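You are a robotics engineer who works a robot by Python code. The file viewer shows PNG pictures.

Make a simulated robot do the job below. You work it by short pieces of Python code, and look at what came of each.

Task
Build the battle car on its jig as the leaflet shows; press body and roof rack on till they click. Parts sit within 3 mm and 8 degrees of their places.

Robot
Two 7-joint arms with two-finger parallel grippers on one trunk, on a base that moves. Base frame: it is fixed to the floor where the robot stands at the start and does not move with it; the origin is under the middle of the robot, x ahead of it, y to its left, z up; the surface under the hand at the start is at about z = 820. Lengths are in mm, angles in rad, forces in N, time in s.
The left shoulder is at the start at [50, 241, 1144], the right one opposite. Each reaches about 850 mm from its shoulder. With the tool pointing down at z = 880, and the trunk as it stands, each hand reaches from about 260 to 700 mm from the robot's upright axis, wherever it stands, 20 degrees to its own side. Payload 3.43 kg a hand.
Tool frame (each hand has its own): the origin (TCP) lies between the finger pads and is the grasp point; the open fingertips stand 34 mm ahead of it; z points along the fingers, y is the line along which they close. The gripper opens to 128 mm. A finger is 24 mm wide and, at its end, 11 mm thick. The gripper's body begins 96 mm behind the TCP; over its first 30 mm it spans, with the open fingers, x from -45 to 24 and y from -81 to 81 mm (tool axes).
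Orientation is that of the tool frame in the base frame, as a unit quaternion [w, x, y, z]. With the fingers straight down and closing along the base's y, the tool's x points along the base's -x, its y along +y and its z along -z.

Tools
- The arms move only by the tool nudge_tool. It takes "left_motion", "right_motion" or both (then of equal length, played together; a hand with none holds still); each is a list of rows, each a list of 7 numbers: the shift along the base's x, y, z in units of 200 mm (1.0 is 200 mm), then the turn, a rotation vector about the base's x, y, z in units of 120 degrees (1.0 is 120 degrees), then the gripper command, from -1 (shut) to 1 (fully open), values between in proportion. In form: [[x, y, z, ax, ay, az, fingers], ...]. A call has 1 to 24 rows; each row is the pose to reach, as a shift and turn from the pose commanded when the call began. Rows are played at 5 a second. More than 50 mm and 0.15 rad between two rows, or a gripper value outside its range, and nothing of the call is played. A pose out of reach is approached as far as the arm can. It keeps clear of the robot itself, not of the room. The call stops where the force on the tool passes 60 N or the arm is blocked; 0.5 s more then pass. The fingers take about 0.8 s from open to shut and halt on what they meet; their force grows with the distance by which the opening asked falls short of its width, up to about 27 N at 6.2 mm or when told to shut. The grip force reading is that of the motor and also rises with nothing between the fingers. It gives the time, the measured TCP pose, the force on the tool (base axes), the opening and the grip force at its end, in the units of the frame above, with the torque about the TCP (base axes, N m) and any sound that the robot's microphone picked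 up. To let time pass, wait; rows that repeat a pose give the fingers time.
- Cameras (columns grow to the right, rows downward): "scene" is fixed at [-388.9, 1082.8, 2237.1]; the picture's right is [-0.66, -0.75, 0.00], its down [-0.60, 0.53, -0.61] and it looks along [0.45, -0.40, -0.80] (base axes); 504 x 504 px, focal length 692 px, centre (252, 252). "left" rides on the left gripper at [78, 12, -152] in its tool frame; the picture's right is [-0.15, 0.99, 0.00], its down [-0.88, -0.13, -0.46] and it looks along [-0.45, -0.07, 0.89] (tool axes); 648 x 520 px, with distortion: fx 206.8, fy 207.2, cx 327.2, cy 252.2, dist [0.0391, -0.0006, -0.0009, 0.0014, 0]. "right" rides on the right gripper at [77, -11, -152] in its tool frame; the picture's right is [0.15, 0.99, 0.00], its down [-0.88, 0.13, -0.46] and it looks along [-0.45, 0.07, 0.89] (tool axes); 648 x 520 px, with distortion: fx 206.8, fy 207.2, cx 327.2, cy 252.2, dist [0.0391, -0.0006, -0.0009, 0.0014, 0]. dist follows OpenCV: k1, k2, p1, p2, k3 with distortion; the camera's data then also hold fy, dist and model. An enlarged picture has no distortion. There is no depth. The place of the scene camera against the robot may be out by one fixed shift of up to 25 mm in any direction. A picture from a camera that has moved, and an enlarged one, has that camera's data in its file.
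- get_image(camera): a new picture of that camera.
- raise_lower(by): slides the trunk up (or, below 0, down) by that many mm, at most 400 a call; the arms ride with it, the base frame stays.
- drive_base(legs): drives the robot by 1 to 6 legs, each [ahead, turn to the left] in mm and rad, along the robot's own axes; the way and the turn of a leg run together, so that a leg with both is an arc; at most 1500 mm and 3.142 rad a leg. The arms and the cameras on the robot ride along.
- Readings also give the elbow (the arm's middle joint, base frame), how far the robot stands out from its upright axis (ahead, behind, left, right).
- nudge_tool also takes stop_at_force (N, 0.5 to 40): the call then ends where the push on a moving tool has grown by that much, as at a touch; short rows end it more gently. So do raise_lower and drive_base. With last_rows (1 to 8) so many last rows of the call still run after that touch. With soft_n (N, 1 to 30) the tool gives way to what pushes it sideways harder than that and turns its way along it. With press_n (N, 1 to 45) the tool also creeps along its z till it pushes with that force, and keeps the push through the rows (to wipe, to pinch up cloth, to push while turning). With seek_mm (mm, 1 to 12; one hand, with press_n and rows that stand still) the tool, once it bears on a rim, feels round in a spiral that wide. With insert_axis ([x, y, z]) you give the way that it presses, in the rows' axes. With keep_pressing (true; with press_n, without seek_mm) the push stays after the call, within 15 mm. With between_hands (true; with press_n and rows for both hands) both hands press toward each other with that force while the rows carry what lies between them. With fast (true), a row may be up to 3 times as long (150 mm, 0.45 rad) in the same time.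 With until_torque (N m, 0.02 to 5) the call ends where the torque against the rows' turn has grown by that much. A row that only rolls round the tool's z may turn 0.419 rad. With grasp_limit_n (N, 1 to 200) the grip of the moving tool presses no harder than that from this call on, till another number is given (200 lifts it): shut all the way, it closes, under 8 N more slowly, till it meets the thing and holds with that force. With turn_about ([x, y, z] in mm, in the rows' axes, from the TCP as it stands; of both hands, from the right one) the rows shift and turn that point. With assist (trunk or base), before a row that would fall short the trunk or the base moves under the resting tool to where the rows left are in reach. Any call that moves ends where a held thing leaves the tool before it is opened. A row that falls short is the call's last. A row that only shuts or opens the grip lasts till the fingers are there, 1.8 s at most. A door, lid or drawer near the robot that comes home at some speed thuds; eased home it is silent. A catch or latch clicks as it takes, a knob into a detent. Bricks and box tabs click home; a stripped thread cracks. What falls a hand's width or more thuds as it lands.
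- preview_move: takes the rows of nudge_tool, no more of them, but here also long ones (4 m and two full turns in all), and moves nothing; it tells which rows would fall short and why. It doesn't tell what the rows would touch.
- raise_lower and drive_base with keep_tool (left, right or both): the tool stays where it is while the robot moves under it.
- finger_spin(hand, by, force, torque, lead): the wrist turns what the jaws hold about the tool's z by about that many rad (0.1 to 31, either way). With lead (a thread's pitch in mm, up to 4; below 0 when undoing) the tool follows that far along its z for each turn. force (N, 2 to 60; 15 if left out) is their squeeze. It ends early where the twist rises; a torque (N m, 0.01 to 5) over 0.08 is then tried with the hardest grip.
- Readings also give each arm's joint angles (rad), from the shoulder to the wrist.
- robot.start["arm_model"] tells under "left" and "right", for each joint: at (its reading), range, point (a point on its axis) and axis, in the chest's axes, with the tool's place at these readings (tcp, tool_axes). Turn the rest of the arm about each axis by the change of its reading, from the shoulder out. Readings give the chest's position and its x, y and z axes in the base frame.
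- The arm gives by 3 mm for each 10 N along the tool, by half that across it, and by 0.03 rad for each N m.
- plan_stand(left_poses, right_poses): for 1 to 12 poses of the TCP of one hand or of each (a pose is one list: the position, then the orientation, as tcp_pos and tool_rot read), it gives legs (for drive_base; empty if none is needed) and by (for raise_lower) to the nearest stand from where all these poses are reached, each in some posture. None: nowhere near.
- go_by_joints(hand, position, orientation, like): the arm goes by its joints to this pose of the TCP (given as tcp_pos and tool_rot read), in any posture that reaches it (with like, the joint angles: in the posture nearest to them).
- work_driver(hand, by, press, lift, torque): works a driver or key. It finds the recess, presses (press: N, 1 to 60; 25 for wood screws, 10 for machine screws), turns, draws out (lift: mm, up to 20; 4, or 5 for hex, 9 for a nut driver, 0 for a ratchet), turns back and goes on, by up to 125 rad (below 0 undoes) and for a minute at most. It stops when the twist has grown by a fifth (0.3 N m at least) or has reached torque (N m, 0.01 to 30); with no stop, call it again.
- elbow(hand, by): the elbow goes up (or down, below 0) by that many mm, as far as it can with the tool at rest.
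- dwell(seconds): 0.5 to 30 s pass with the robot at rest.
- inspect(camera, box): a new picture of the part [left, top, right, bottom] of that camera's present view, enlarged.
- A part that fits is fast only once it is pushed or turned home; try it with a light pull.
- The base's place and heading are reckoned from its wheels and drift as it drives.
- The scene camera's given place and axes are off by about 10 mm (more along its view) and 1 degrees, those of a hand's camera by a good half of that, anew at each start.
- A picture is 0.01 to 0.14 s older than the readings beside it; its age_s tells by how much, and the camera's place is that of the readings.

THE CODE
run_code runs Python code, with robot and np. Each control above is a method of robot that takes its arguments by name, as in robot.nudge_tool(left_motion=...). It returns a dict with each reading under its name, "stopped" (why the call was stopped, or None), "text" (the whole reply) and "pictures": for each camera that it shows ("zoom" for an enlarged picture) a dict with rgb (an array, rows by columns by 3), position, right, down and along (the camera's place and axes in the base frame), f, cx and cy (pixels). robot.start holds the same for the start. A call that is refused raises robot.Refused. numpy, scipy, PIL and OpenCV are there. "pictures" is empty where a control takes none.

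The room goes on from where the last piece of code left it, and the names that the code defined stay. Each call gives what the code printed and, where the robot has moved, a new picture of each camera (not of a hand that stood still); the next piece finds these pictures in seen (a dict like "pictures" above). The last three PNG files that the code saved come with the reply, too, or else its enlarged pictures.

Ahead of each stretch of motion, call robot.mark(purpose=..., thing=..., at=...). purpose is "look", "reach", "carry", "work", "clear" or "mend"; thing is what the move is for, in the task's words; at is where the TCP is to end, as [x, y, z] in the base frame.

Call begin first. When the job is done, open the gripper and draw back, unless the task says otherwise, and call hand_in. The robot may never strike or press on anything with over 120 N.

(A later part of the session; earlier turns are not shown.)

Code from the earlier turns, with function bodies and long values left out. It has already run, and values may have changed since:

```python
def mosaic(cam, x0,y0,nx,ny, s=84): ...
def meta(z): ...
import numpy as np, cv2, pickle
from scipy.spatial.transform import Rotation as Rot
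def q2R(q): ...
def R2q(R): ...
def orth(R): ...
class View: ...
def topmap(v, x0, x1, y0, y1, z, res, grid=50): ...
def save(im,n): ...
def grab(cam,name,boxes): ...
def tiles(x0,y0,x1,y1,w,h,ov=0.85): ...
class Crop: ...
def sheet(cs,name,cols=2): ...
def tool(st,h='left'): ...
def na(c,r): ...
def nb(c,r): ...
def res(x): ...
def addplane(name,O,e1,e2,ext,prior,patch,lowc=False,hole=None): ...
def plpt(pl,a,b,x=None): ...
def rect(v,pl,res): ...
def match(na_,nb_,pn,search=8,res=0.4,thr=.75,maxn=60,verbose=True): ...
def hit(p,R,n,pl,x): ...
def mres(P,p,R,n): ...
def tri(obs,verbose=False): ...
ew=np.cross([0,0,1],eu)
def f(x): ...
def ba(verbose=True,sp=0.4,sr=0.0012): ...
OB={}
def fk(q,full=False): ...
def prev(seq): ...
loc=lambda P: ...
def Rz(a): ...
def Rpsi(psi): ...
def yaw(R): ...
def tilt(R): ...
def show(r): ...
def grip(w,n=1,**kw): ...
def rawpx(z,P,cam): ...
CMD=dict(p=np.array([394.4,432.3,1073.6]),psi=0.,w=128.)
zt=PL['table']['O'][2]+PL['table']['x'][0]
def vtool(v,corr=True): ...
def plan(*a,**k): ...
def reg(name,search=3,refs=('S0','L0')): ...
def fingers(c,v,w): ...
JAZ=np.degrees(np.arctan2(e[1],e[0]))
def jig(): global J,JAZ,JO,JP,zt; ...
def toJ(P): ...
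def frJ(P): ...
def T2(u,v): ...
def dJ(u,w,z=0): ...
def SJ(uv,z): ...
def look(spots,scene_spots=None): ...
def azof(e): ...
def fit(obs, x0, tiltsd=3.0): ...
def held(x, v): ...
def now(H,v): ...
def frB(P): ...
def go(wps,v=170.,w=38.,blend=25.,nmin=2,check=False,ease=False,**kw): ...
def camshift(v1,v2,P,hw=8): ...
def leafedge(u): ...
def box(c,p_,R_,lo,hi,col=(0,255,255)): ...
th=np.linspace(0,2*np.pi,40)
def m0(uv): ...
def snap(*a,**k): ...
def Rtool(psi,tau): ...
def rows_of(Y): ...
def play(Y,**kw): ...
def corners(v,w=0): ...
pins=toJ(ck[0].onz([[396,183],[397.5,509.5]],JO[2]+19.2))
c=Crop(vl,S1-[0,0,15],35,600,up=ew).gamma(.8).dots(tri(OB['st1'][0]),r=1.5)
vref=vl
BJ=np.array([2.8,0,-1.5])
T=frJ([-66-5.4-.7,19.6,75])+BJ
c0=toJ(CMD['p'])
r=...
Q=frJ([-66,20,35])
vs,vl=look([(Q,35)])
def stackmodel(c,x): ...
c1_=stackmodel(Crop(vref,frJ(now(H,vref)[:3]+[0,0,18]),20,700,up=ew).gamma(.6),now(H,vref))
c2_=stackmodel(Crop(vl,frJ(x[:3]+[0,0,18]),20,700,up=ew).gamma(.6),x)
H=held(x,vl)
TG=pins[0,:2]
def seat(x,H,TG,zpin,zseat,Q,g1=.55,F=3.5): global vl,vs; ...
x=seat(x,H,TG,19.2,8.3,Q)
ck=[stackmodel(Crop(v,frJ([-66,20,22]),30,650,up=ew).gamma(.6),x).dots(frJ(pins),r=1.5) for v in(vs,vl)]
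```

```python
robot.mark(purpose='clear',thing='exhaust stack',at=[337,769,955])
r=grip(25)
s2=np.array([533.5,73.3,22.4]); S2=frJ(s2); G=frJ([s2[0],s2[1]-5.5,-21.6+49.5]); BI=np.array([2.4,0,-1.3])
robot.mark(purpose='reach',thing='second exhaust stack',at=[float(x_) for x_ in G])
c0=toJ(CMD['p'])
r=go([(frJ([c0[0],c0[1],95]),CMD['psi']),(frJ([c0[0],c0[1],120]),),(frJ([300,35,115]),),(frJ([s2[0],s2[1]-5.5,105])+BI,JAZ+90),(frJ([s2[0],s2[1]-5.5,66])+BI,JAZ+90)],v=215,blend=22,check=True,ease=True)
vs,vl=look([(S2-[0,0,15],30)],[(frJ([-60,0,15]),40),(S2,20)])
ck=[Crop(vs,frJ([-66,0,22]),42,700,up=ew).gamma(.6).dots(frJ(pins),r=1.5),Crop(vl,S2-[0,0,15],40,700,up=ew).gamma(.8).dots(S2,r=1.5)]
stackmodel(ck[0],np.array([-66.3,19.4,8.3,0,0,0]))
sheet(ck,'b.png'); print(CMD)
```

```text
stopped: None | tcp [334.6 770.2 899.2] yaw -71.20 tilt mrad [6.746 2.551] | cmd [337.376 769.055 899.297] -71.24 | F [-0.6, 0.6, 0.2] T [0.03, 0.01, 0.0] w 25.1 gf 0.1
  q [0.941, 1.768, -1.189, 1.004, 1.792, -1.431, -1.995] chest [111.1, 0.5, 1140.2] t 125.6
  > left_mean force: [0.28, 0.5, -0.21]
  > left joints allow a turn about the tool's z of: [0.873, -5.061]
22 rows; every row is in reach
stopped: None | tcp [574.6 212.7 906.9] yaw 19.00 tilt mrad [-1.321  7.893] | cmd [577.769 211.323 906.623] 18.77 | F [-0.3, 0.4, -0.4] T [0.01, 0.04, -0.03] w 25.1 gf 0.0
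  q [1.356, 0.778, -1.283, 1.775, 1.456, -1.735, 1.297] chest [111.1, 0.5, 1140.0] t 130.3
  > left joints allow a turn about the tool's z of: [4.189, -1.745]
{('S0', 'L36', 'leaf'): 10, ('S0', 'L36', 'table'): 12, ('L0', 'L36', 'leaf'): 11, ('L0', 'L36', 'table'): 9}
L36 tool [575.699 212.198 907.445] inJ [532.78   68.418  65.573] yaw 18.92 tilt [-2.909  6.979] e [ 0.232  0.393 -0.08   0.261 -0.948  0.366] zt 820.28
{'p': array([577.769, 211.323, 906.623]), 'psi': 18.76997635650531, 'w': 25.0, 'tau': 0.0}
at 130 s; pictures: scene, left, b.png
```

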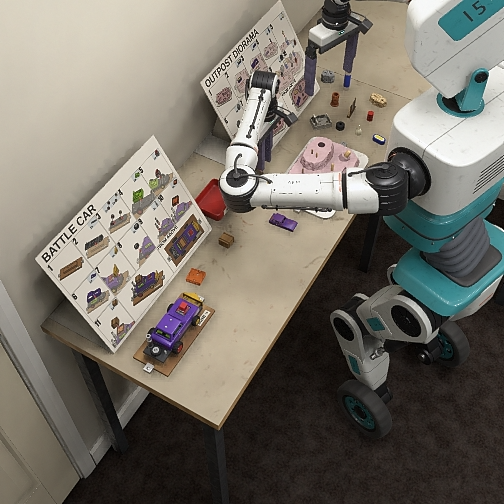

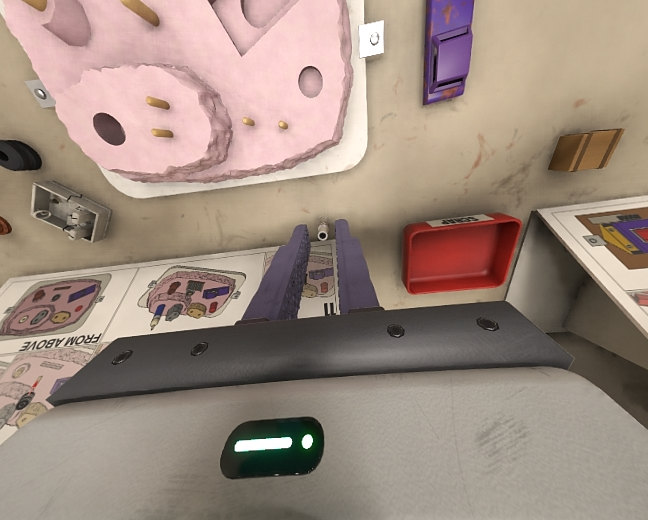

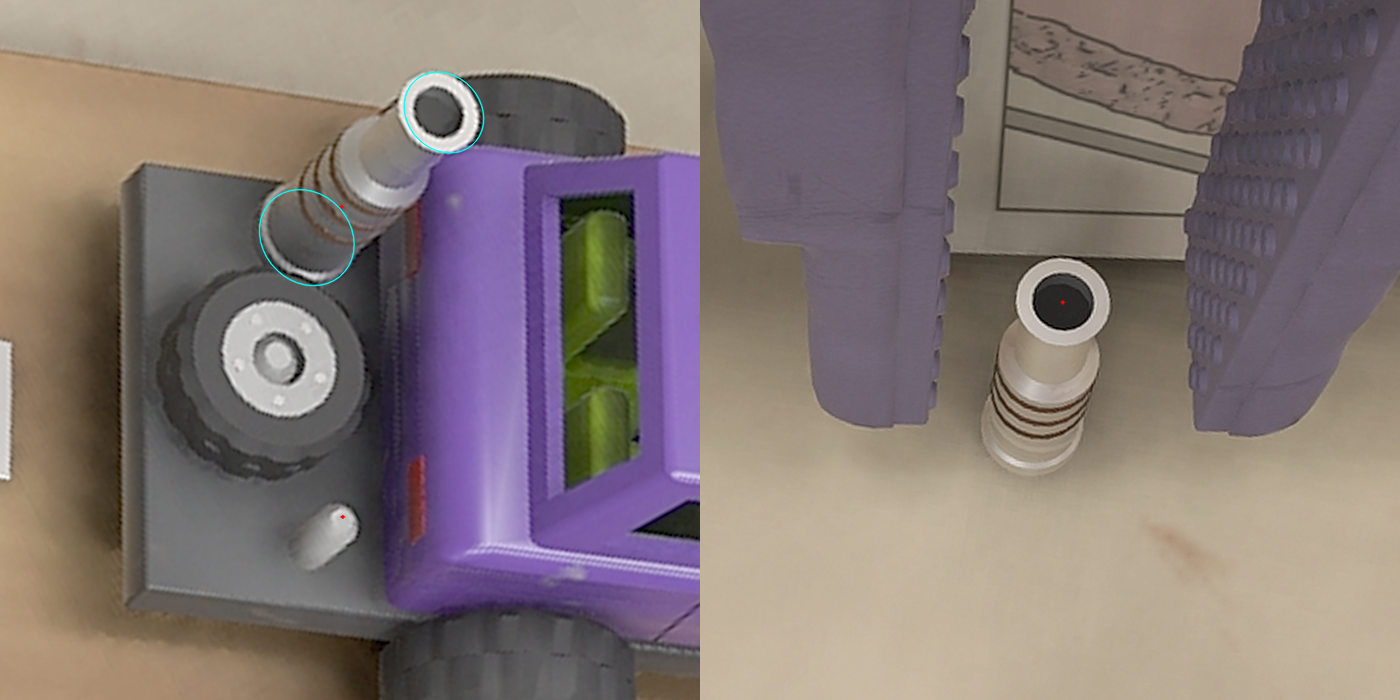

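```python
pins[1]=toJ(ck[0].onz([344,519],JO[2]+19.2)); print(pins)
P=CMD['p']+dJ(.5,-.4)
r=go([([P[0],P[1],G[2]-1.2],)],v=60,ease=True)
vs,vl=look([(S2-[0,0,15],25)],[(S2,15)])
tp=toJ(vtool(vl)[0]); off=s2-tp; print(off); assert abs(off[0])<1.8 and 3<off[1]<8.5
x0_=np.r_[s2[:2],zt-JO[2],0,0,90]; H=held(x0_,vl); vref=vl
r=grip(0); assert 8<r['left_gripper_width']<14
T=frJ([pins[1,0]-off[1],pins[1,1],25+tp[2]-x0_[2]])+np.array([2.8,.3,-1.7])
robot.mark(purpose='carry',thing='second exhaust stack',at=[float(T[0]),float(T[1]),900])
c0=toJ(CMD['p'])
r=go([(frJ([c0[0],c0[1]-3,60]),CMD['psi']),(frJ([c0[0]-50,c0[1]-35,115]),),(frJ([0,-20,122]),JAZ),([T[0],T[1],JO[2]+122],JAZ),(T,JAZ)],v=225,blend=20,check=True,ease=True)
Q=frJ([-66,-20,35])
vs,vl=look([(Q,35)]); x=now(H,vl); print(x)
c1_=stackmodel(Crop(vref,frJ(now(H,vref)[:3]+[0,0,18]),20,700,up=vtool(vref)[1][:,1]).gamma(.6),now(H,vref)); c2_=stackmodel(Crop(vl,frJ(x[:3]+[0,0,18]),20,700,up=vtool(vl)[1][:,1]).gamma(.6),x)
sheet([c1_.im[150:550],c2_.im[150:550]],'b.png')
```

```text
[[-66.001  19.569  19.2  ]
 [-65.643 -20.605  19.2  ]]
stopped: None | tcp [575.  211.9 868.2] yaw 18.89 tilt mrad [-1.313  7.895] | cmd [577.551 210.72  868.623] 18.77 | F [-0.5, 0.6, -0.4] T [0.01, -0.01, 0.01] w 25.1 gf 0.1
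  q [1.288, 0.777, -1.311, 1.765, 1.393, -1.669, 1.285] chest [111.2, 0.5, 1140.0] t 132.2
  > left joints allow a turn about the tool's z of: [4.189, -1.745]
{('S0', 'L37', 'table'): 10, ('L0', 'L37', 'table'): 7}
L37 tool [575.917 212.012 869.865] inJ [532.989  68.636  27.852] yaw 18.88 tilt [-2.692  5.293] e [ 0.868 -0.78  -0.191 -0.779 -0.635 -0.168] zt 820.43
[ 0.511  4.664 -5.452]
stopped: None | tcp [574.9 212.  868.2] yaw 18.89 tilt mrad [-1.313  7.895] | cmd [577.551 210.72  868.623] 18.77 | F [-0.4, -0.2, -0.7] T [-0.02, -0.02, 0.0] w 10.0 gf 27.3
  q [1.288, 0.777, -1.311, 1.766, 1.393, -1.669, 1.285] chest [111.1, 0.5, 1140.0] t 133.0
  > left_mean force: [-0.14, -0.37, 0.34]
  > left joints allow a turn about the tool's z of: [4.189, -1.745]
21 rows; every row is in reach
stopped: None | tcp [296.7 754.6 916.6] yaw -71.36 tilt mrad [ 3.709 -5.126] | cmd [300.199 754.859 914.749] -71.24 | F [0.8, 0.3, 0.0] T [0.01, 0.03, 0.02] w 10.0 gf 26.8
  q [1.311, 1.901, -1.417, 1.175, 1.684, -1.513, -1.967] chest [111.1, 0.5, 1140.4] t 137.5
  > left joints allow a turn about the tool's z of: [1.047, -4.887]
{('S0', 'L38', 'leaf'): 48, ('S0', 'L38', 'table'): 3, ('L0', 'L38', 'leaf'): 48, ('L0', 'L38', 'table'): 2}
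L38 tool [295.581 755.088 915.932] inJ [-71.387 -22.147  73.943] yaw -71.22 tilt [ 2.884 -3.912] e [ 0.757  0.069 -0.001 -0.377 -0.28  -0.794] zt 820.41
[-66.512 -22.398  24.509   0.314  -0.253  -0.098]
at 138 s; pictures: scene, left, b.png
```

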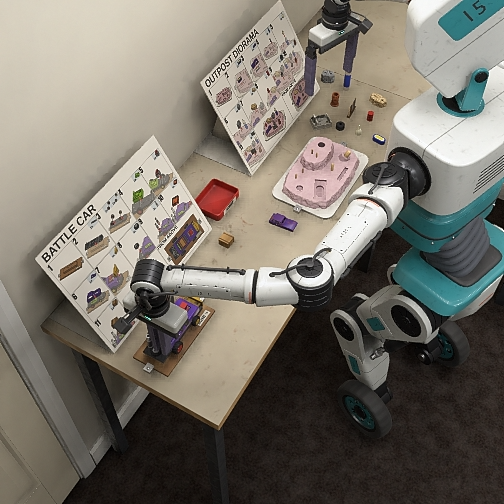

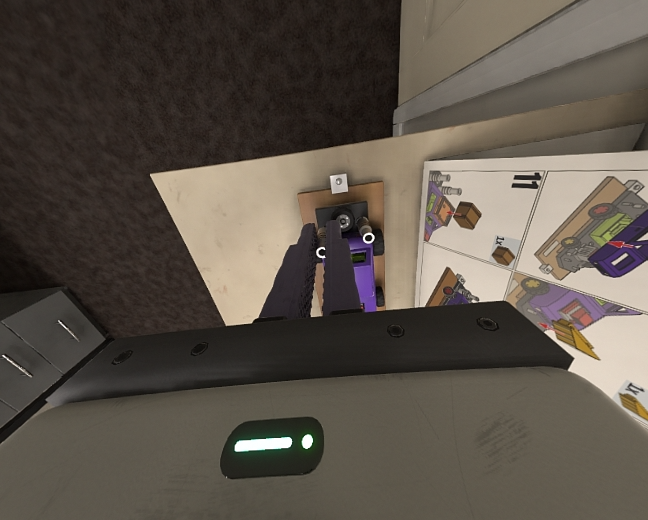

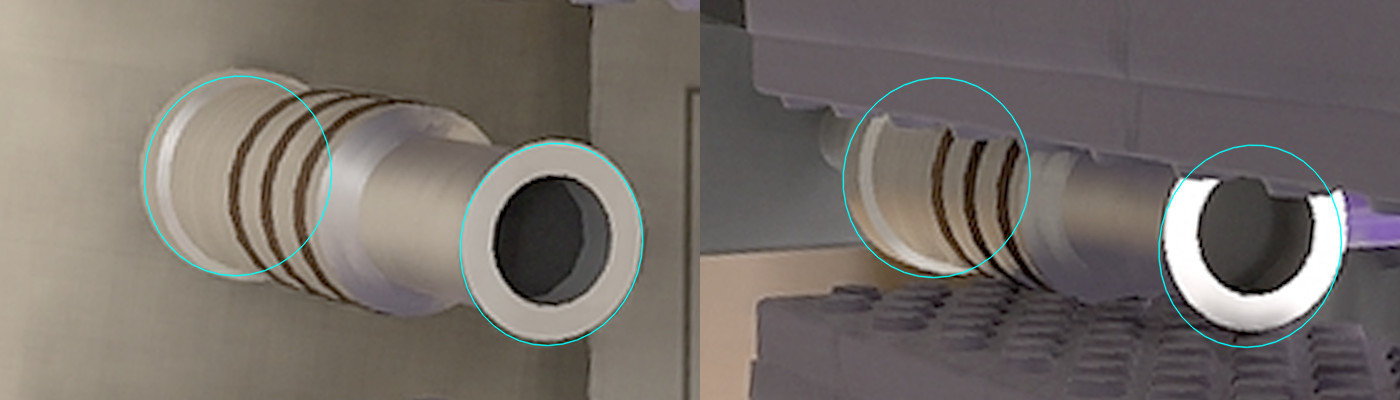

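```python
x[:2]+=[.3,.4]; H=held(x,vl); TG=pins[1,:2]
x=seat(x,H,TG,19.2,8.3,Q,g1=.7)
ck=[stackmodel(Crop(v,frJ([-66,-10,22]),35,650,up=ew).gamma(.6),x).dots(frJ(pins),r=1.5) for v in(vs,vl)]
sheet(ck,'b.png')
```

```text
stopped: None | tcp [298.6 753.1 909.7] yaw -71.36 tilt mrad [ 3.709 -5.126] | cmd [301.25  754.796 911.04 ] -71.24 | F [0.0, -0.7, -0.7] T [-0.01, -0.02, -0.02] w 10.0 gf 26.8
  q [1.311, 1.897, -1.433, 1.176, 1.689, -1.497, -1.962] chest [111.1, 0.5, 1140.4] t 138.6
  > left joints allow a turn about the tool's z of: [1.047, -4.887]
{('S0', 'L39', 'leaf'): 48, ('S0', 'L39', 'table'): 2, ('L0', 'L39', 'leaf'): 47, ('L0', 'L39', 'table'): 2}
L39 tool [297.523 754.635 911.051] inJ [-70.34  -20.457  69.057] yaw -71.22 tilt [ 3.123 -3.6  ] e [-0.494  0.17  -0.359 -0.477  0.985  0.556] zt 820.41
[-65.166 -20.325  19.617   0.299  -0.235  -0.1  ] off [-0.476 -0.28 ]
stopped: None | tcp [298.2 755.1 898.5] yaw -71.36 tilt mrad [ 3.709 -5.126] | cmd [300.999 755.012 897.723] -71.24 | F [-0.6, 1.0, -0.7] T [0.01, 0.02, 0.04] w 10.0 gf 26.7
  q [1.309, 1.89, -1.47, 1.169, 1.705, -1.461, -1.967] chest [111.1, 0.4, 1140.4] t 140.3
  > left joints allow a turn about the tool's z of: [1.047, -4.887]
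{('S0', 'L40', 'leaf'): 40, ('S0', 'L40', 'table'): 2, ('L0', 'L40', 'leaf'): 40, ('L0', 'L40', 'table'): 2}
L40 tool [297.612 755.675 900.048] inJ [-71.291 -20.025  58.065] yaw -71.22 tilt [ 2.781 -3.706] e [ 0.631  0.052 -0.69   0.347 -0.499  0.314] zt 820.40
[-66.103 -19.899   8.599   0.299  -0.255  -0.101]
at 140 s; pictures: scene, left, b.png
```

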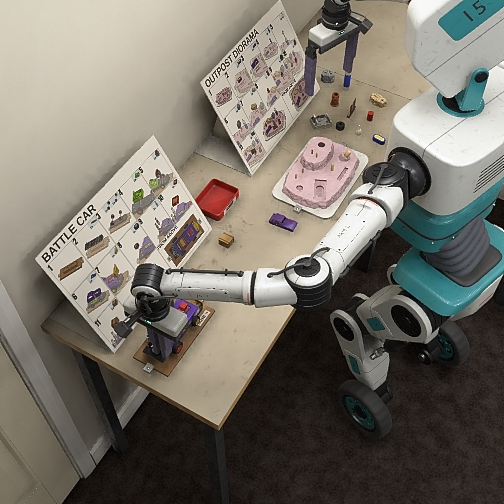

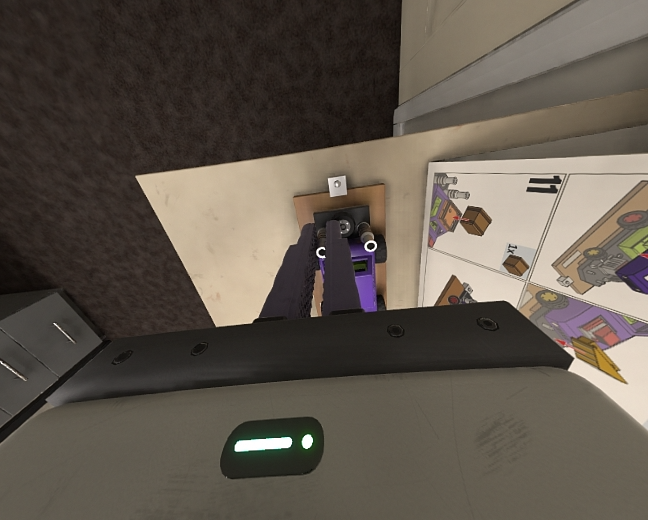

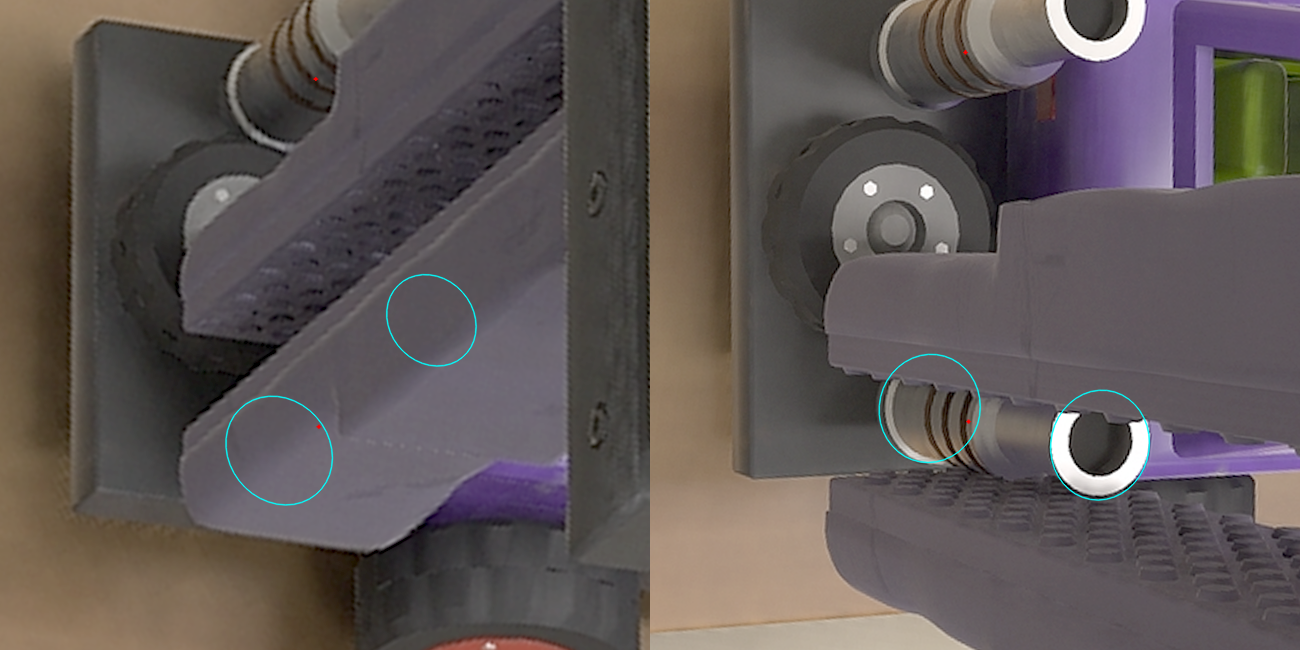

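```python
K=np.array([tri(o) for o in OB['rack']]); KO=np.r_[K[:,:2].mean(0),zt]; az_k=azof(K[0]-K[1]+K[4]+K[5]-K[2]-K[3]); KM=(K-KO)@Rz(az_k); print(KO,toJ(KO),az_k,KM)
robot.mark(purpose='clear',thing='second exhaust stack',at=[301,755,955])
r=grip(22)
G=KO+[0,0,35.5]
robot.mark(purpose='reach',thing='roof rack',at=[float(x_) for x_ in G])
c0=toJ(CMD['p'])
r=go([(frJ([c0[0],c0[1],95]),CMD['psi'],22),(frJ([c0[0],c0[1],118]),),(KO+[0,0,125]+BI,az_k,49),(KO+[0,0,56]+BI,az_k,49)],v=160,blend=20,check=True,ease=True)
vs,vl=look([(KO,30)],[(frJ([-30,0,25]),60),(KO,20)])
ck=[Crop(vs,frJ([-45,0,30]),55,800,up=ew).gamma(.6),Crop(vl,KO,45,800,up=ew).gamma(.8).dots(K,r=1.5)]
for w_ in(20,-20): stackmodel(ck[0],np.array([-66.2,w_,8.3,0,0,0]))
sheet(ck,'b.png'); print(CMD)
```

```text
[432.034 560.508 820.402] [156.744  44.465 -21.58 ] -62.400530894988265 [[  9.992   0.057   3.264]
 [-10.072   0.099   3.313]
 [-16.924  17.891  11.256]
 [-16.978 -17.99   11.204]
 [ 16.869 -18.067  11.472]
 [ 17.113  18.01   11.468]]
stopped: None | tcp [298.2 755.  898.5] yaw -71.36 tilt mrad [ 3.709 -5.126] | cmd [300.999 755.012 897.723] -71.24 | F [0.1, 0.6, 0.3] T [-0.03, 0.0, -0.01] w 21.9 gf 0.0
  q [1.309, 1.89, -1.47, 1.169, 1.705, -1.461, -1.967] chest [111.1, 0.5, 1140.4] t 141.0
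  > left_mean force: [0.1, -0.16, 0.1]
  > left joints allow a turn about the tool's z of: [1.047, -4.887]
16 rows; every row is in reach
stopped: None | tcp [432.1 559.3 876.9] yaw -62.42 tilt mrad [2.748 0.674] | cmd [434.434 560.508 875.102] -62.4 | F [-0.7, -0.1, -0.3] T [-0.02, -0.02, -0.01] w 49.3 gf 0.0
  q [1.208, 1.731, -1.358, 1.766, 1.595, -1.419, -1.049] chest [111.0, 0.2, 1142.7] t 144.5
  > left joints allow a turn about the tool's z of: [1.92, -4.014]
{('S0', 'L41', 'leaf'): 43, ('S0', 'L41', 'table'): 9, ('L0', 'L41', 'leaf'): 25, ('L0', 'L41', 'table'): 11}
L41 tool [432.018 559.956 876.462] inJ [157.263  44.274  34.526] yaw -62.37 tilt [2.475 0.485] e [-0.146  0.985  0.658  0.038 -0.652 -0.873] zt 820.36
{'p': array([434.434, 560.508, 875.102]), 'psi': -62.400530894988265, 'w': 49.0, 'tau': 0.0}
at 145 s; pictures: scene, left, b.png
```

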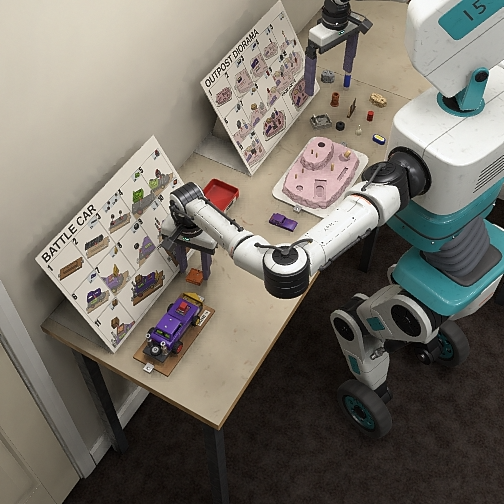

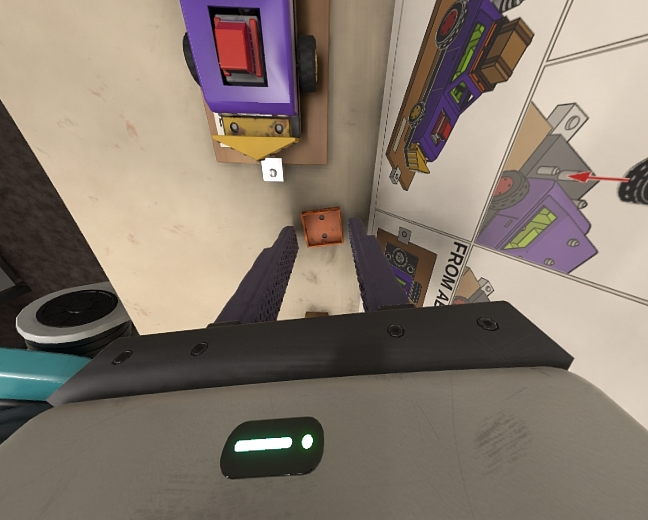

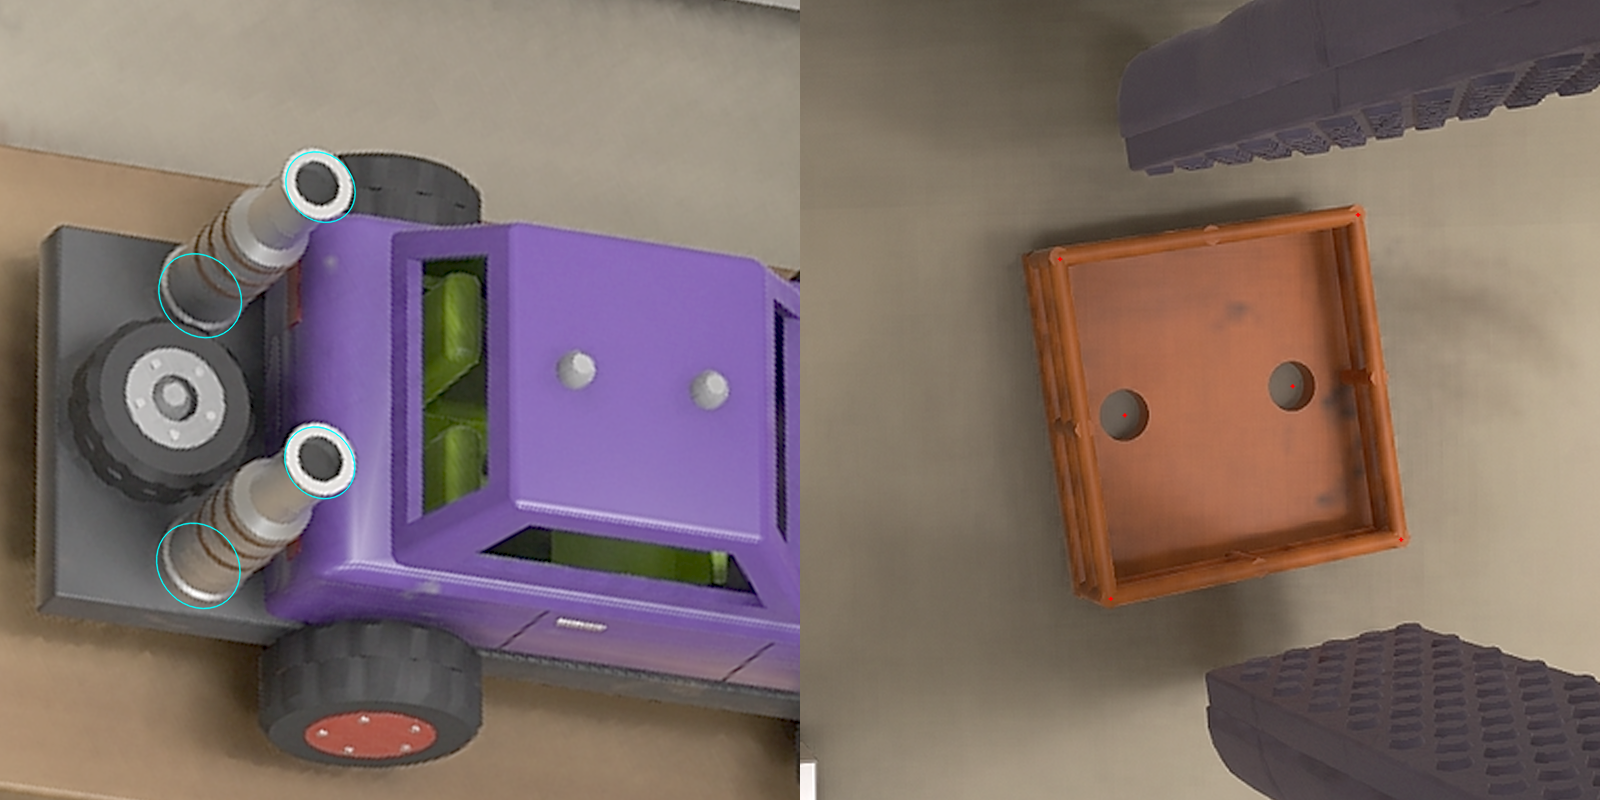

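```python
rp=toJ(ck[0].onz([[581.5,365.5],[715.5,386]],JO[2]+51.0)); print(rp)
r=go([(CMD['p']+dJ(-.3,.1,-20.3),)],v=45,ease=True)
r=grip(0); assert 33<r['left_gripper_width']<40
TG=rp.mean(0)[:2]
T=frJ([TG[0],TG[1],56+35.5])+np.array([2.8,.3,-1.2])
robot.mark(purpose='carry',thing='roof rack',at=[float(T[0]),float(T[1]),924])
c0=toJ(CMD['p'])
r=go([(frJ([c0[0],c0[1],50]),CMD['psi']),(frJ([c0[0]-25,c0[1]-10,108]),),([T[0],T[1],JO[2]+120],JAZ),(T,JAZ)],v=140,blend=20,check=True,ease=True)
Q=frJ([TG[0],TG[1],58])
vs,vl=look([(Q,35)])
ck=[Crop(v,Q,35,800,up=ew).gamma(.7).dots(frJ(rp),r=1.5) for v in(vs,vl)]
sheet(ck,'b.png')
```

```text
[[-26.974   0.319  51.   ]
 [ -6.9     0.324  51.   ]]
stopped: None | tcp [432.6 561.3 856.2] yaw -62.42 tilt mrad [2.748 0.674] | cmd [434.433 560.825 854.802] -62.4 | F [0.0, -0.2, 0.3] T [0.02, 0.03, -0.04] w 49.3 gf 0.0
  q [1.176, 1.721, -1.393, 1.754, 1.587, -1.353, -1.051] chest [111.0, 0.2, 1142.7] t 146.1
  > left joints allow a turn about the tool's z of: [1.92, -4.014]
stopped: None | tcp [432.6 561.2 856.1] yaw -62.42 tilt mrad [2.748 0.674] | cmd [434.433 560.825 854.802] -62.4 | F [-1.2, -0.5, 0.2] T [-0.03, -0.01, 0.01] w 37.5 gf 27.0
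  q [1.176, 1.721, -1.393, 1.754, 1.587, -1.353, -1.051] chest [111.0, 0.2, 1142.7] t 147.1
  > left_mean force: [0.14, 0.04, 0.1]
  > left joints allow a turn about the tool's z of: [1.92, -4.014]
15 rows; every row is in reach
stopped: None | tcp [334.1 709.5 933.4] yaw -71.04 tilt mrad [ 3.255 -2.324] | cmd [337.167 711.06  932.236] -71.24 | F [-0.1, 0.0, -1.1] T [0.0, 0.02, 0.03] w 37.5 gf 26.5
  q [1.326, 1.899, -1.344, 1.368, 1.646, -1.574, -1.761] chest [111.2, -0.1, 1139.3] t 150.4
  > left joints allow a turn about the tool's z of: [1.222, -4.712]
{('S0', 'L42', 'leaf'): 60, ('S0', 'L42', 'table'): 6, ('S0', 'L42', 'jig'): 1, ('L0', 'L42', 'leaf'): 60, ('L0', 'L42', 'table'): 7, ('L0', 'L42', 'jig'): 1}
L42 tool [334.515 709.684 934.26 ] inJ [-15.874   0.12   92.336] yaw -71.06 tilt [ 5.945 -3.225] e [0.009 0.295 0.57  0.034 0.254 0.548] zt 820.34
at 150 s; pictures: scene, left, b.png
```

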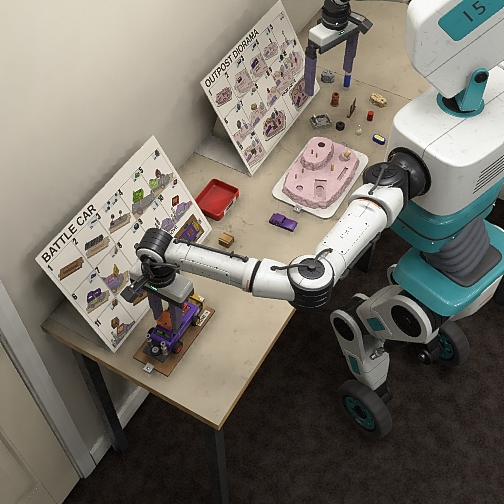

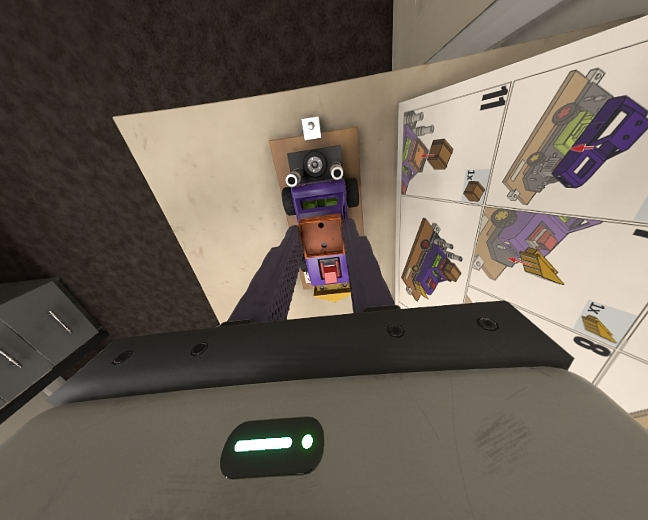

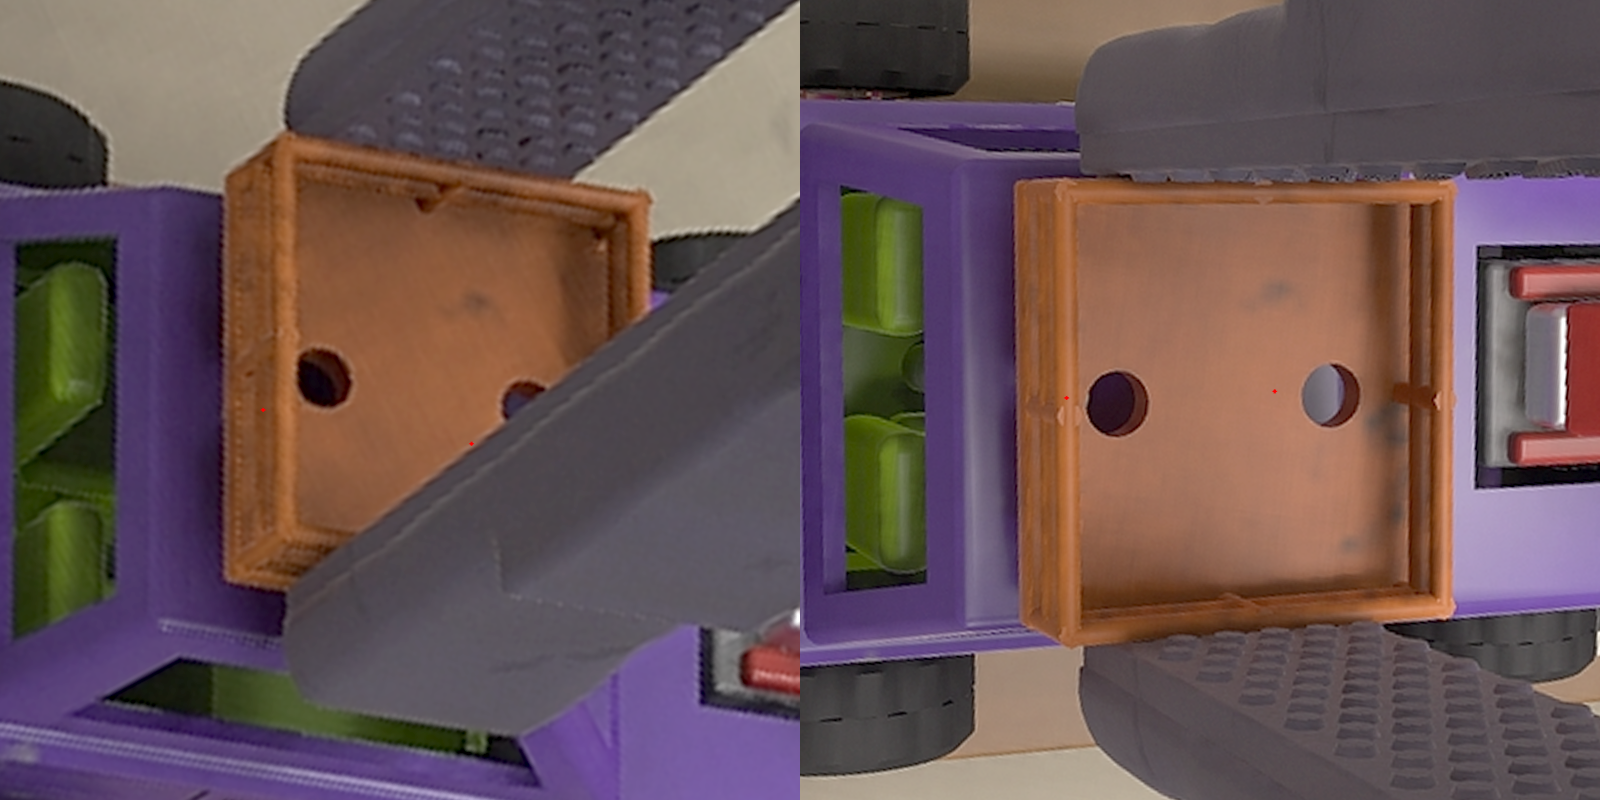

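```python
a,b=ck
x=fit([(KM[1],a,[324.5,378]),(KM[2],a,[288,141]),(KM[5],a,[641,198]),(KM[0],b,[531.5,395]),(KM[1],b,[317,403]),(KM[2],b,[267,190]),(KM[3],b,[271,637]),(KM[4],b,[644,609]),(KM[5],b,[646,190])],[-17,0,56,0,0,0],1.5)
H=held(x,vl); assert np.abs(TG-x[:2]).max()<3 and abs(x[5])<1.5
x=seat(x,H,TG,51,46.5,Q,g1=.5,F=7)
ck=[Crop(v,frJ([TG[0],TG[1],52]),35,650,up=ew).gamma(.7).dots(frJ(rp),r=1.5) for v in(vs,vl)]
sheet(ck,'b.png')
```

```text
pose [-15.39    0.374  57.14   -0.59    0.253   0.289] rms 0.11 max 0.32
stopped: None | tcp [334.4 710.4 927.8] yaw -71.04 tilt mrad [ 3.255 -2.324] | cmd [336.894 711.784 927.696] -71.24 | F [0.9, 0.2, 0.0] T [0.01, -0.01, -0.01] w 37.5 gf 27.0
  q [1.323, 1.901, -1.36, 1.365, 1.649, -1.559, -1.765] chest [111.3, -0.1, 1139.3] t 151.3
  > left joints allow a turn about the tool's z of: [1.222, -4.712]
{('S0', 'L43', 'leaf'): 60, ('S0', 'L43', 'table'): 5, ('S0', 'L43', 'jig'): 1, ('L0', 'L43', 'leaf'): 60, ('L0', 'L43', 'table'): 5, ('L0', 'L43', 'jig'): 1}
L43 tool [333.491 710.482 929.233] inJ [-16.954  -0.592  87.316] yaw -71.01 tilt [ 5.606 -3.668] e [ 0.71  -0.157  0.611 -0.386  0.226 -0.032] zt 820.33
[-16.462  -0.322  52.134  -0.573   0.226   0.335] off [-0.476  0.644]
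stopped: stopped in row 4 (left hand): the force on the tool changed by as much as was asked; the commanded pose now lies on the row's line, as far along as the tool got | tcp [335.2 711.5 925.1] yaw -71.04 tilt mrad [ 3.255 -2.324] | cmd [337.168 712.178 925.102] -71.24 | F [0.7, 0.3, 3.0] T [-0.04, -0.01, 0.02] w 37.5 gf 26.9
  q [1.319, 1.897, -1.367, 1.358, 1.655, -1.548, -1.77] chest [111.3, -0.3, 1139.3] t 152.8
  > left joints allow a turn about the tool's z of: [1.222, -4.712]
  > heard: snap
  > stopped in row 4 (left hand): the force on the tool changed by as much as was asked; the commanded pose now lies on the row's line, as far along as the tool got
{('S0', 'L44', 'leaf'): 60, ('S0', 'L44', 'table'): 6, ('S0', 'L44', 'jig'): 1, ('L0', 'L44', 'leaf'): 60, ('L0', 'L44', 'table'): 6, ('L0', 'L44', 'jig'): 1}
L44 tool [333.407 711.477 926.088] inJ [-17.926  -0.339  84.202] yaw -71.00 tilt [ 3.97  -3.816] e [-0.083  0.653  0.938  0.008  0.951  2.261] zt 820.30
[-17.36   -0.096  49.01   -0.597   0.135   0.345]
at 153 s; pictures: scene, left, b.png
```

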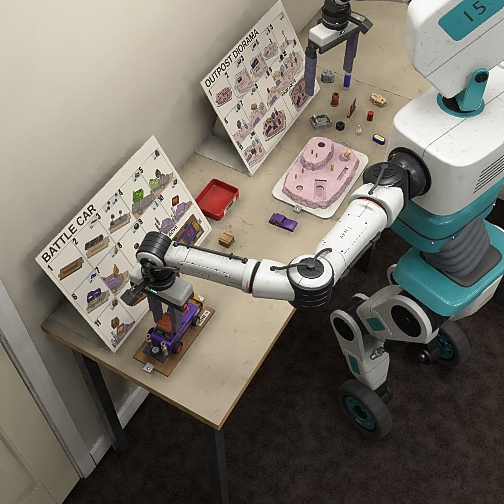

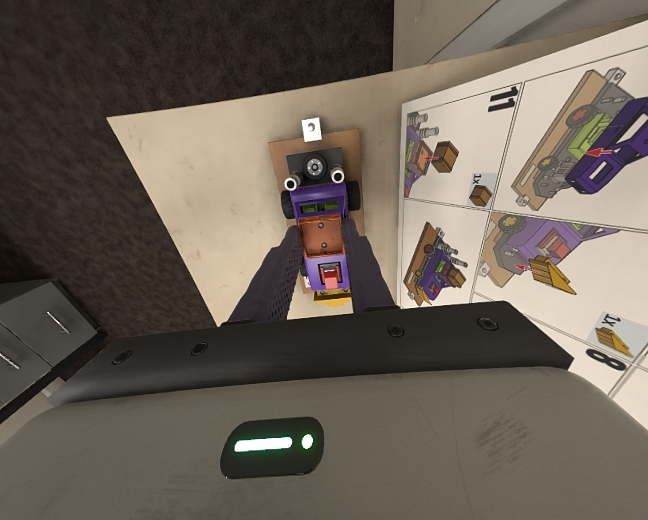

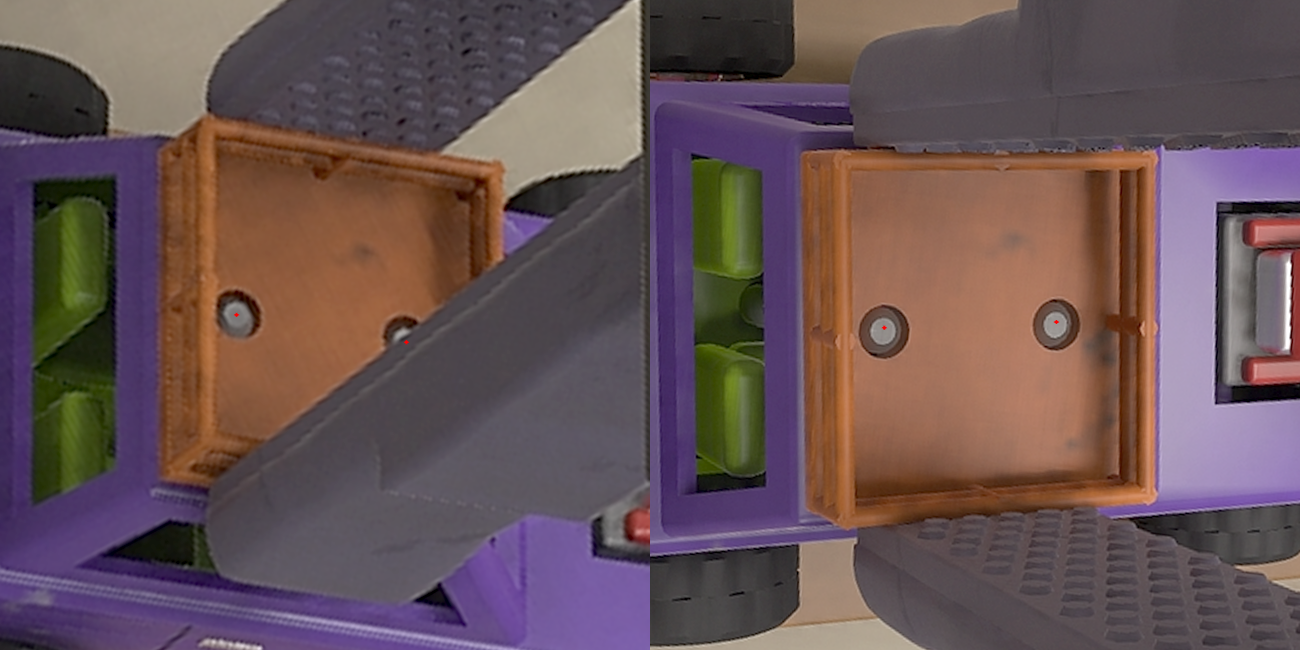

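```python
P=CMD['p'].copy(); v1=vl
robot.mark(purpose='work',thing='roof rack',at=[float(P[0]),float(P[1]),float(P[2])])
r=play([list(P-[0,0,z])+[CMD['psi'],0] for z in(1.7,3.2,4.2)])
r=play([list(P+[0,0,z])+[CMD['psi'],0] for z in(-1.5,0.6,1.8)])
vs,vl=look([(frJ([-20,0,35]),55)],[(Q,20)]); x=now(H,vl); print(x)
for nm,P_ in(('stud',[-27,0,51]),('rear window',[-43,13,40]),('hood',[26,12,30]),('spare',[-74,0,19]),('jig clamp',[-107,0,-10])): print(nm,camshift(v1,vl,frJ(P_)))
ck=[Crop(v,frJ([TG[0],TG[1],52]),70,600,up=ew).gamma(.7) for v in(v1,vl)]
sheet(ck,'b.png')
```

```text
stopped: None | tcp [335.2 711.7 925.1] yaw -70.94 tilt mrad [ 2.567 -6.743] | cmd [337.168 712.178 920.902] -71.24 | F [1.4, -1.2, 9.0] T [-0.1, 0.13, 0.03] w 37.5 gf 27.3
  q [1.319, 1.895, -1.368, 1.353, 1.658, -1.548, -1.773] chest [109.6, 0.2, 1140.7] t 153.5
  > left joints allow a turn about the tool's z of: [1.222, -4.712]
stopped: None | tcp [333.6 712.2 926.2] yaw -71.20 tilt mrad [ 1.626 -1.164] | cmd [337.168 712.178 926.902] -71.24 | F [-1.0, -2.5, -3.0] T [-0.14, 0.08, 0.0] w 37.5 gf 26.8
  q [1.316, 1.892, -1.36, 1.347, 1.656, -1.557, -1.777] chest [111.1, 0.9, 1140.0] t 154.4
  > left joints allow a turn about the tool's z of: [1.222, -4.712]
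{('S0', 'L45', 'leaf'): 60, ('S0', 'L45', 'table'): 7, ('S0', 'L45', 'jig'): 1, ('L0', 'L45', 'leaf'): 60, ('L0', 'L45', 'table'): 5, ('L0', 'L45', 'jig'): 1}
L45 tool [333.53  712.373 926.605] inJ [-18.734   0.061  84.709] yaw -71.10 tilt [ 0.866 -0.743] e [-0.141 -0.711  0.261  1.555  1.589  0.328] zt 820.31
[-18.112   0.174  49.547  -0.823   0.028   0.243]
stud (array([0., 0.]), 0.98)
rear window (array([0., 0.]), 0.98)
hood (array([0. , 0.1]), 0.99)
spare (array([0., 0.]), 0.98)
jig clamp (array([0.7, 0.2]), 0.99)
at 154 s; pictures: scene, b.png
```

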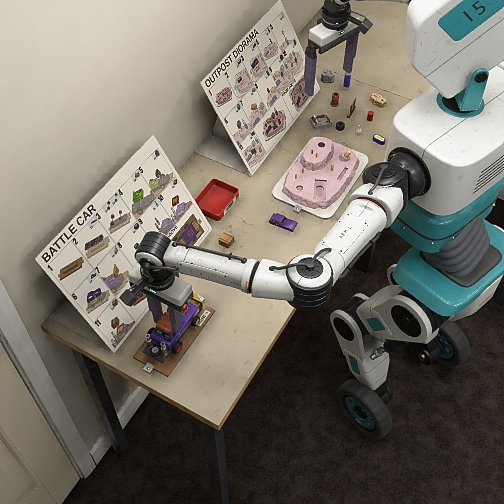

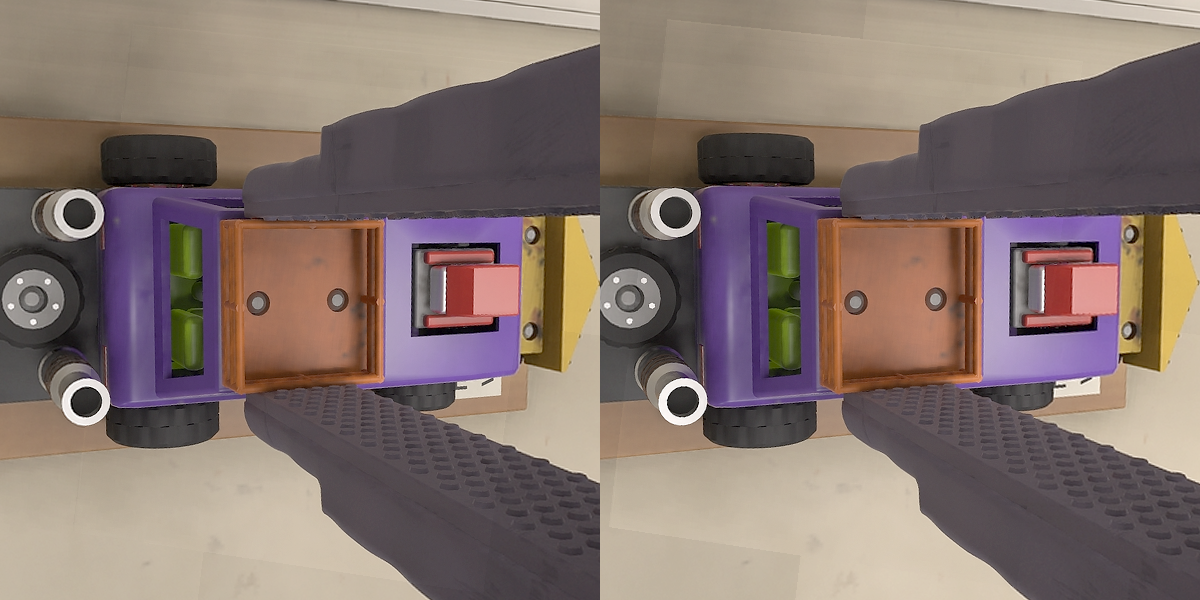

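```python
r=play([list(P+[0,0,-.6])+[CMD['psi'],0]])
Cr=np.array([tri(o) for o in OB['crate']]); CO=np.r_[Cr[:,:2].mean(0),zt]; az_c=azof(Cr[1]+Cr[2]-Cr[0]-Cr[3]); CM=(Cr-CO)@Rz(az_c); print(CO,toJ(CO),az_c,CM)
robot.mark(purpose='clear',thing='roof rack',at=[337,712,955])
r=grip(50)
G=CO+[0,0,45.5]
robot.mark(purpose='reach',thing='crate',at=[float(x_) for x_ in G])
c0=toJ(CMD['p'])
r=go([(frJ([c0[0],c0[1],104]),CMD['psi'],50),(frJ([c0[0],c0[1],120]),),(CO+[0,0,115]+BI,az_c,44),(CO+[0,0,63]+BI,az_c,44)],v=170,blend=20,check=True,ease=True)
vs,vl=look([(CO+[0,0,10],25)],[(frJ([0,0,25]),80)])
ck=[Crop(vs,frJ([-17,0,50]),45,800,up=ew).gamma(.6).dots(frJ(KM+[-17,.3,48.8]),r=1.5),Crop(vl,CO+[0,0,10],45,800,up=ew).gamma(.8).dots(Cr,r=1.5)]
sheet(ck,'b.png'); print(CMD)
```

```text
stopped: None | tcp [335.5 711.1 925.2] yaw -71.20 tilt mrad [2.791 0.462] | cmd [337.168 712.178 924.502] -71.24 | F [-1.3, -1.3, 1.9] T [-0.13, 0.09, -0.05] w 37.5 gf 27.2
  q [1.316, 1.892, -1.363, 1.349, 1.655, -1.553, -1.775] chest [110.8, 0.6, 1140.2] t 155.0
  > left joints allow a turn about the tool's z of: [1.222, -4.712]
[467.289 433.337 820.313] [288.503  36.916 -21.582] -72.66106930149886 [[-14.418  14.464  20.263]
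 [ 14.684  14.586  19.908]
 [ 14.279 -14.586  20.226]
 [-14.545 -14.464  20.134]]
stopped: None | tcp [335.5 713.6 924. ] yaw -71.20 tilt mrad [2.791 0.462] | cmd [337.168 712.178 924.502] -71.24 | F [-0.2, -0.9, 0.7] T [0.05, -0.01, -0.01] w 50.3 gf 0.1
  q [1.314, 1.888, -1.365, 1.346, 1.655, -1.552, -1.777] chest [111.0, 0.9, 1140.1] t 155.8
  > left_mean force: [-0.81, -1.23, 1.07]
  > left joints allow a turn about the tool's z of: [1.222, -4.712]
17 rows; every row is in reach
stopped: None | tcp [467.3 434.7 883. ] yaw -72.59 tilt mrad [ 5.263 -6.347] | cmd [469.689 433.337 882.013] -72.66 | F [-0.1, -0.6, -0.1] T [0.03, -0.02, 0.02] w 44.3 gf 0.0
  q [1.152, 1.543, -1.22, 2.014, 1.525, -1.513, -0.794] chest [111.0, 0.9, 1140.1] t 159.6
  > left joints allow a turn about the tool's z of: [2.094, -3.665]
{('S0', 'L46', 'leaf'): 44, ('S0', 'L46', 'table'): 10, ('L0', 'L46', 'leaf'): 38, ('L0', 'L46', 'table'): 14}
L46 tool [466.296 433.939 883.013] inJ [287.641  36.139  41.226] yaw -72.54 tilt [ 4.132 -4.211] e [-1.091  0.795  0.181 -0.706 -0.528  1.961] zt 820.20
{'p': array([469.689, 433.337, 882.013]), 'psi': -72.66106930149886, 'w': 44.0, 'tau': 0.0}
at 160 s; pictures: scene, left, b.png
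```

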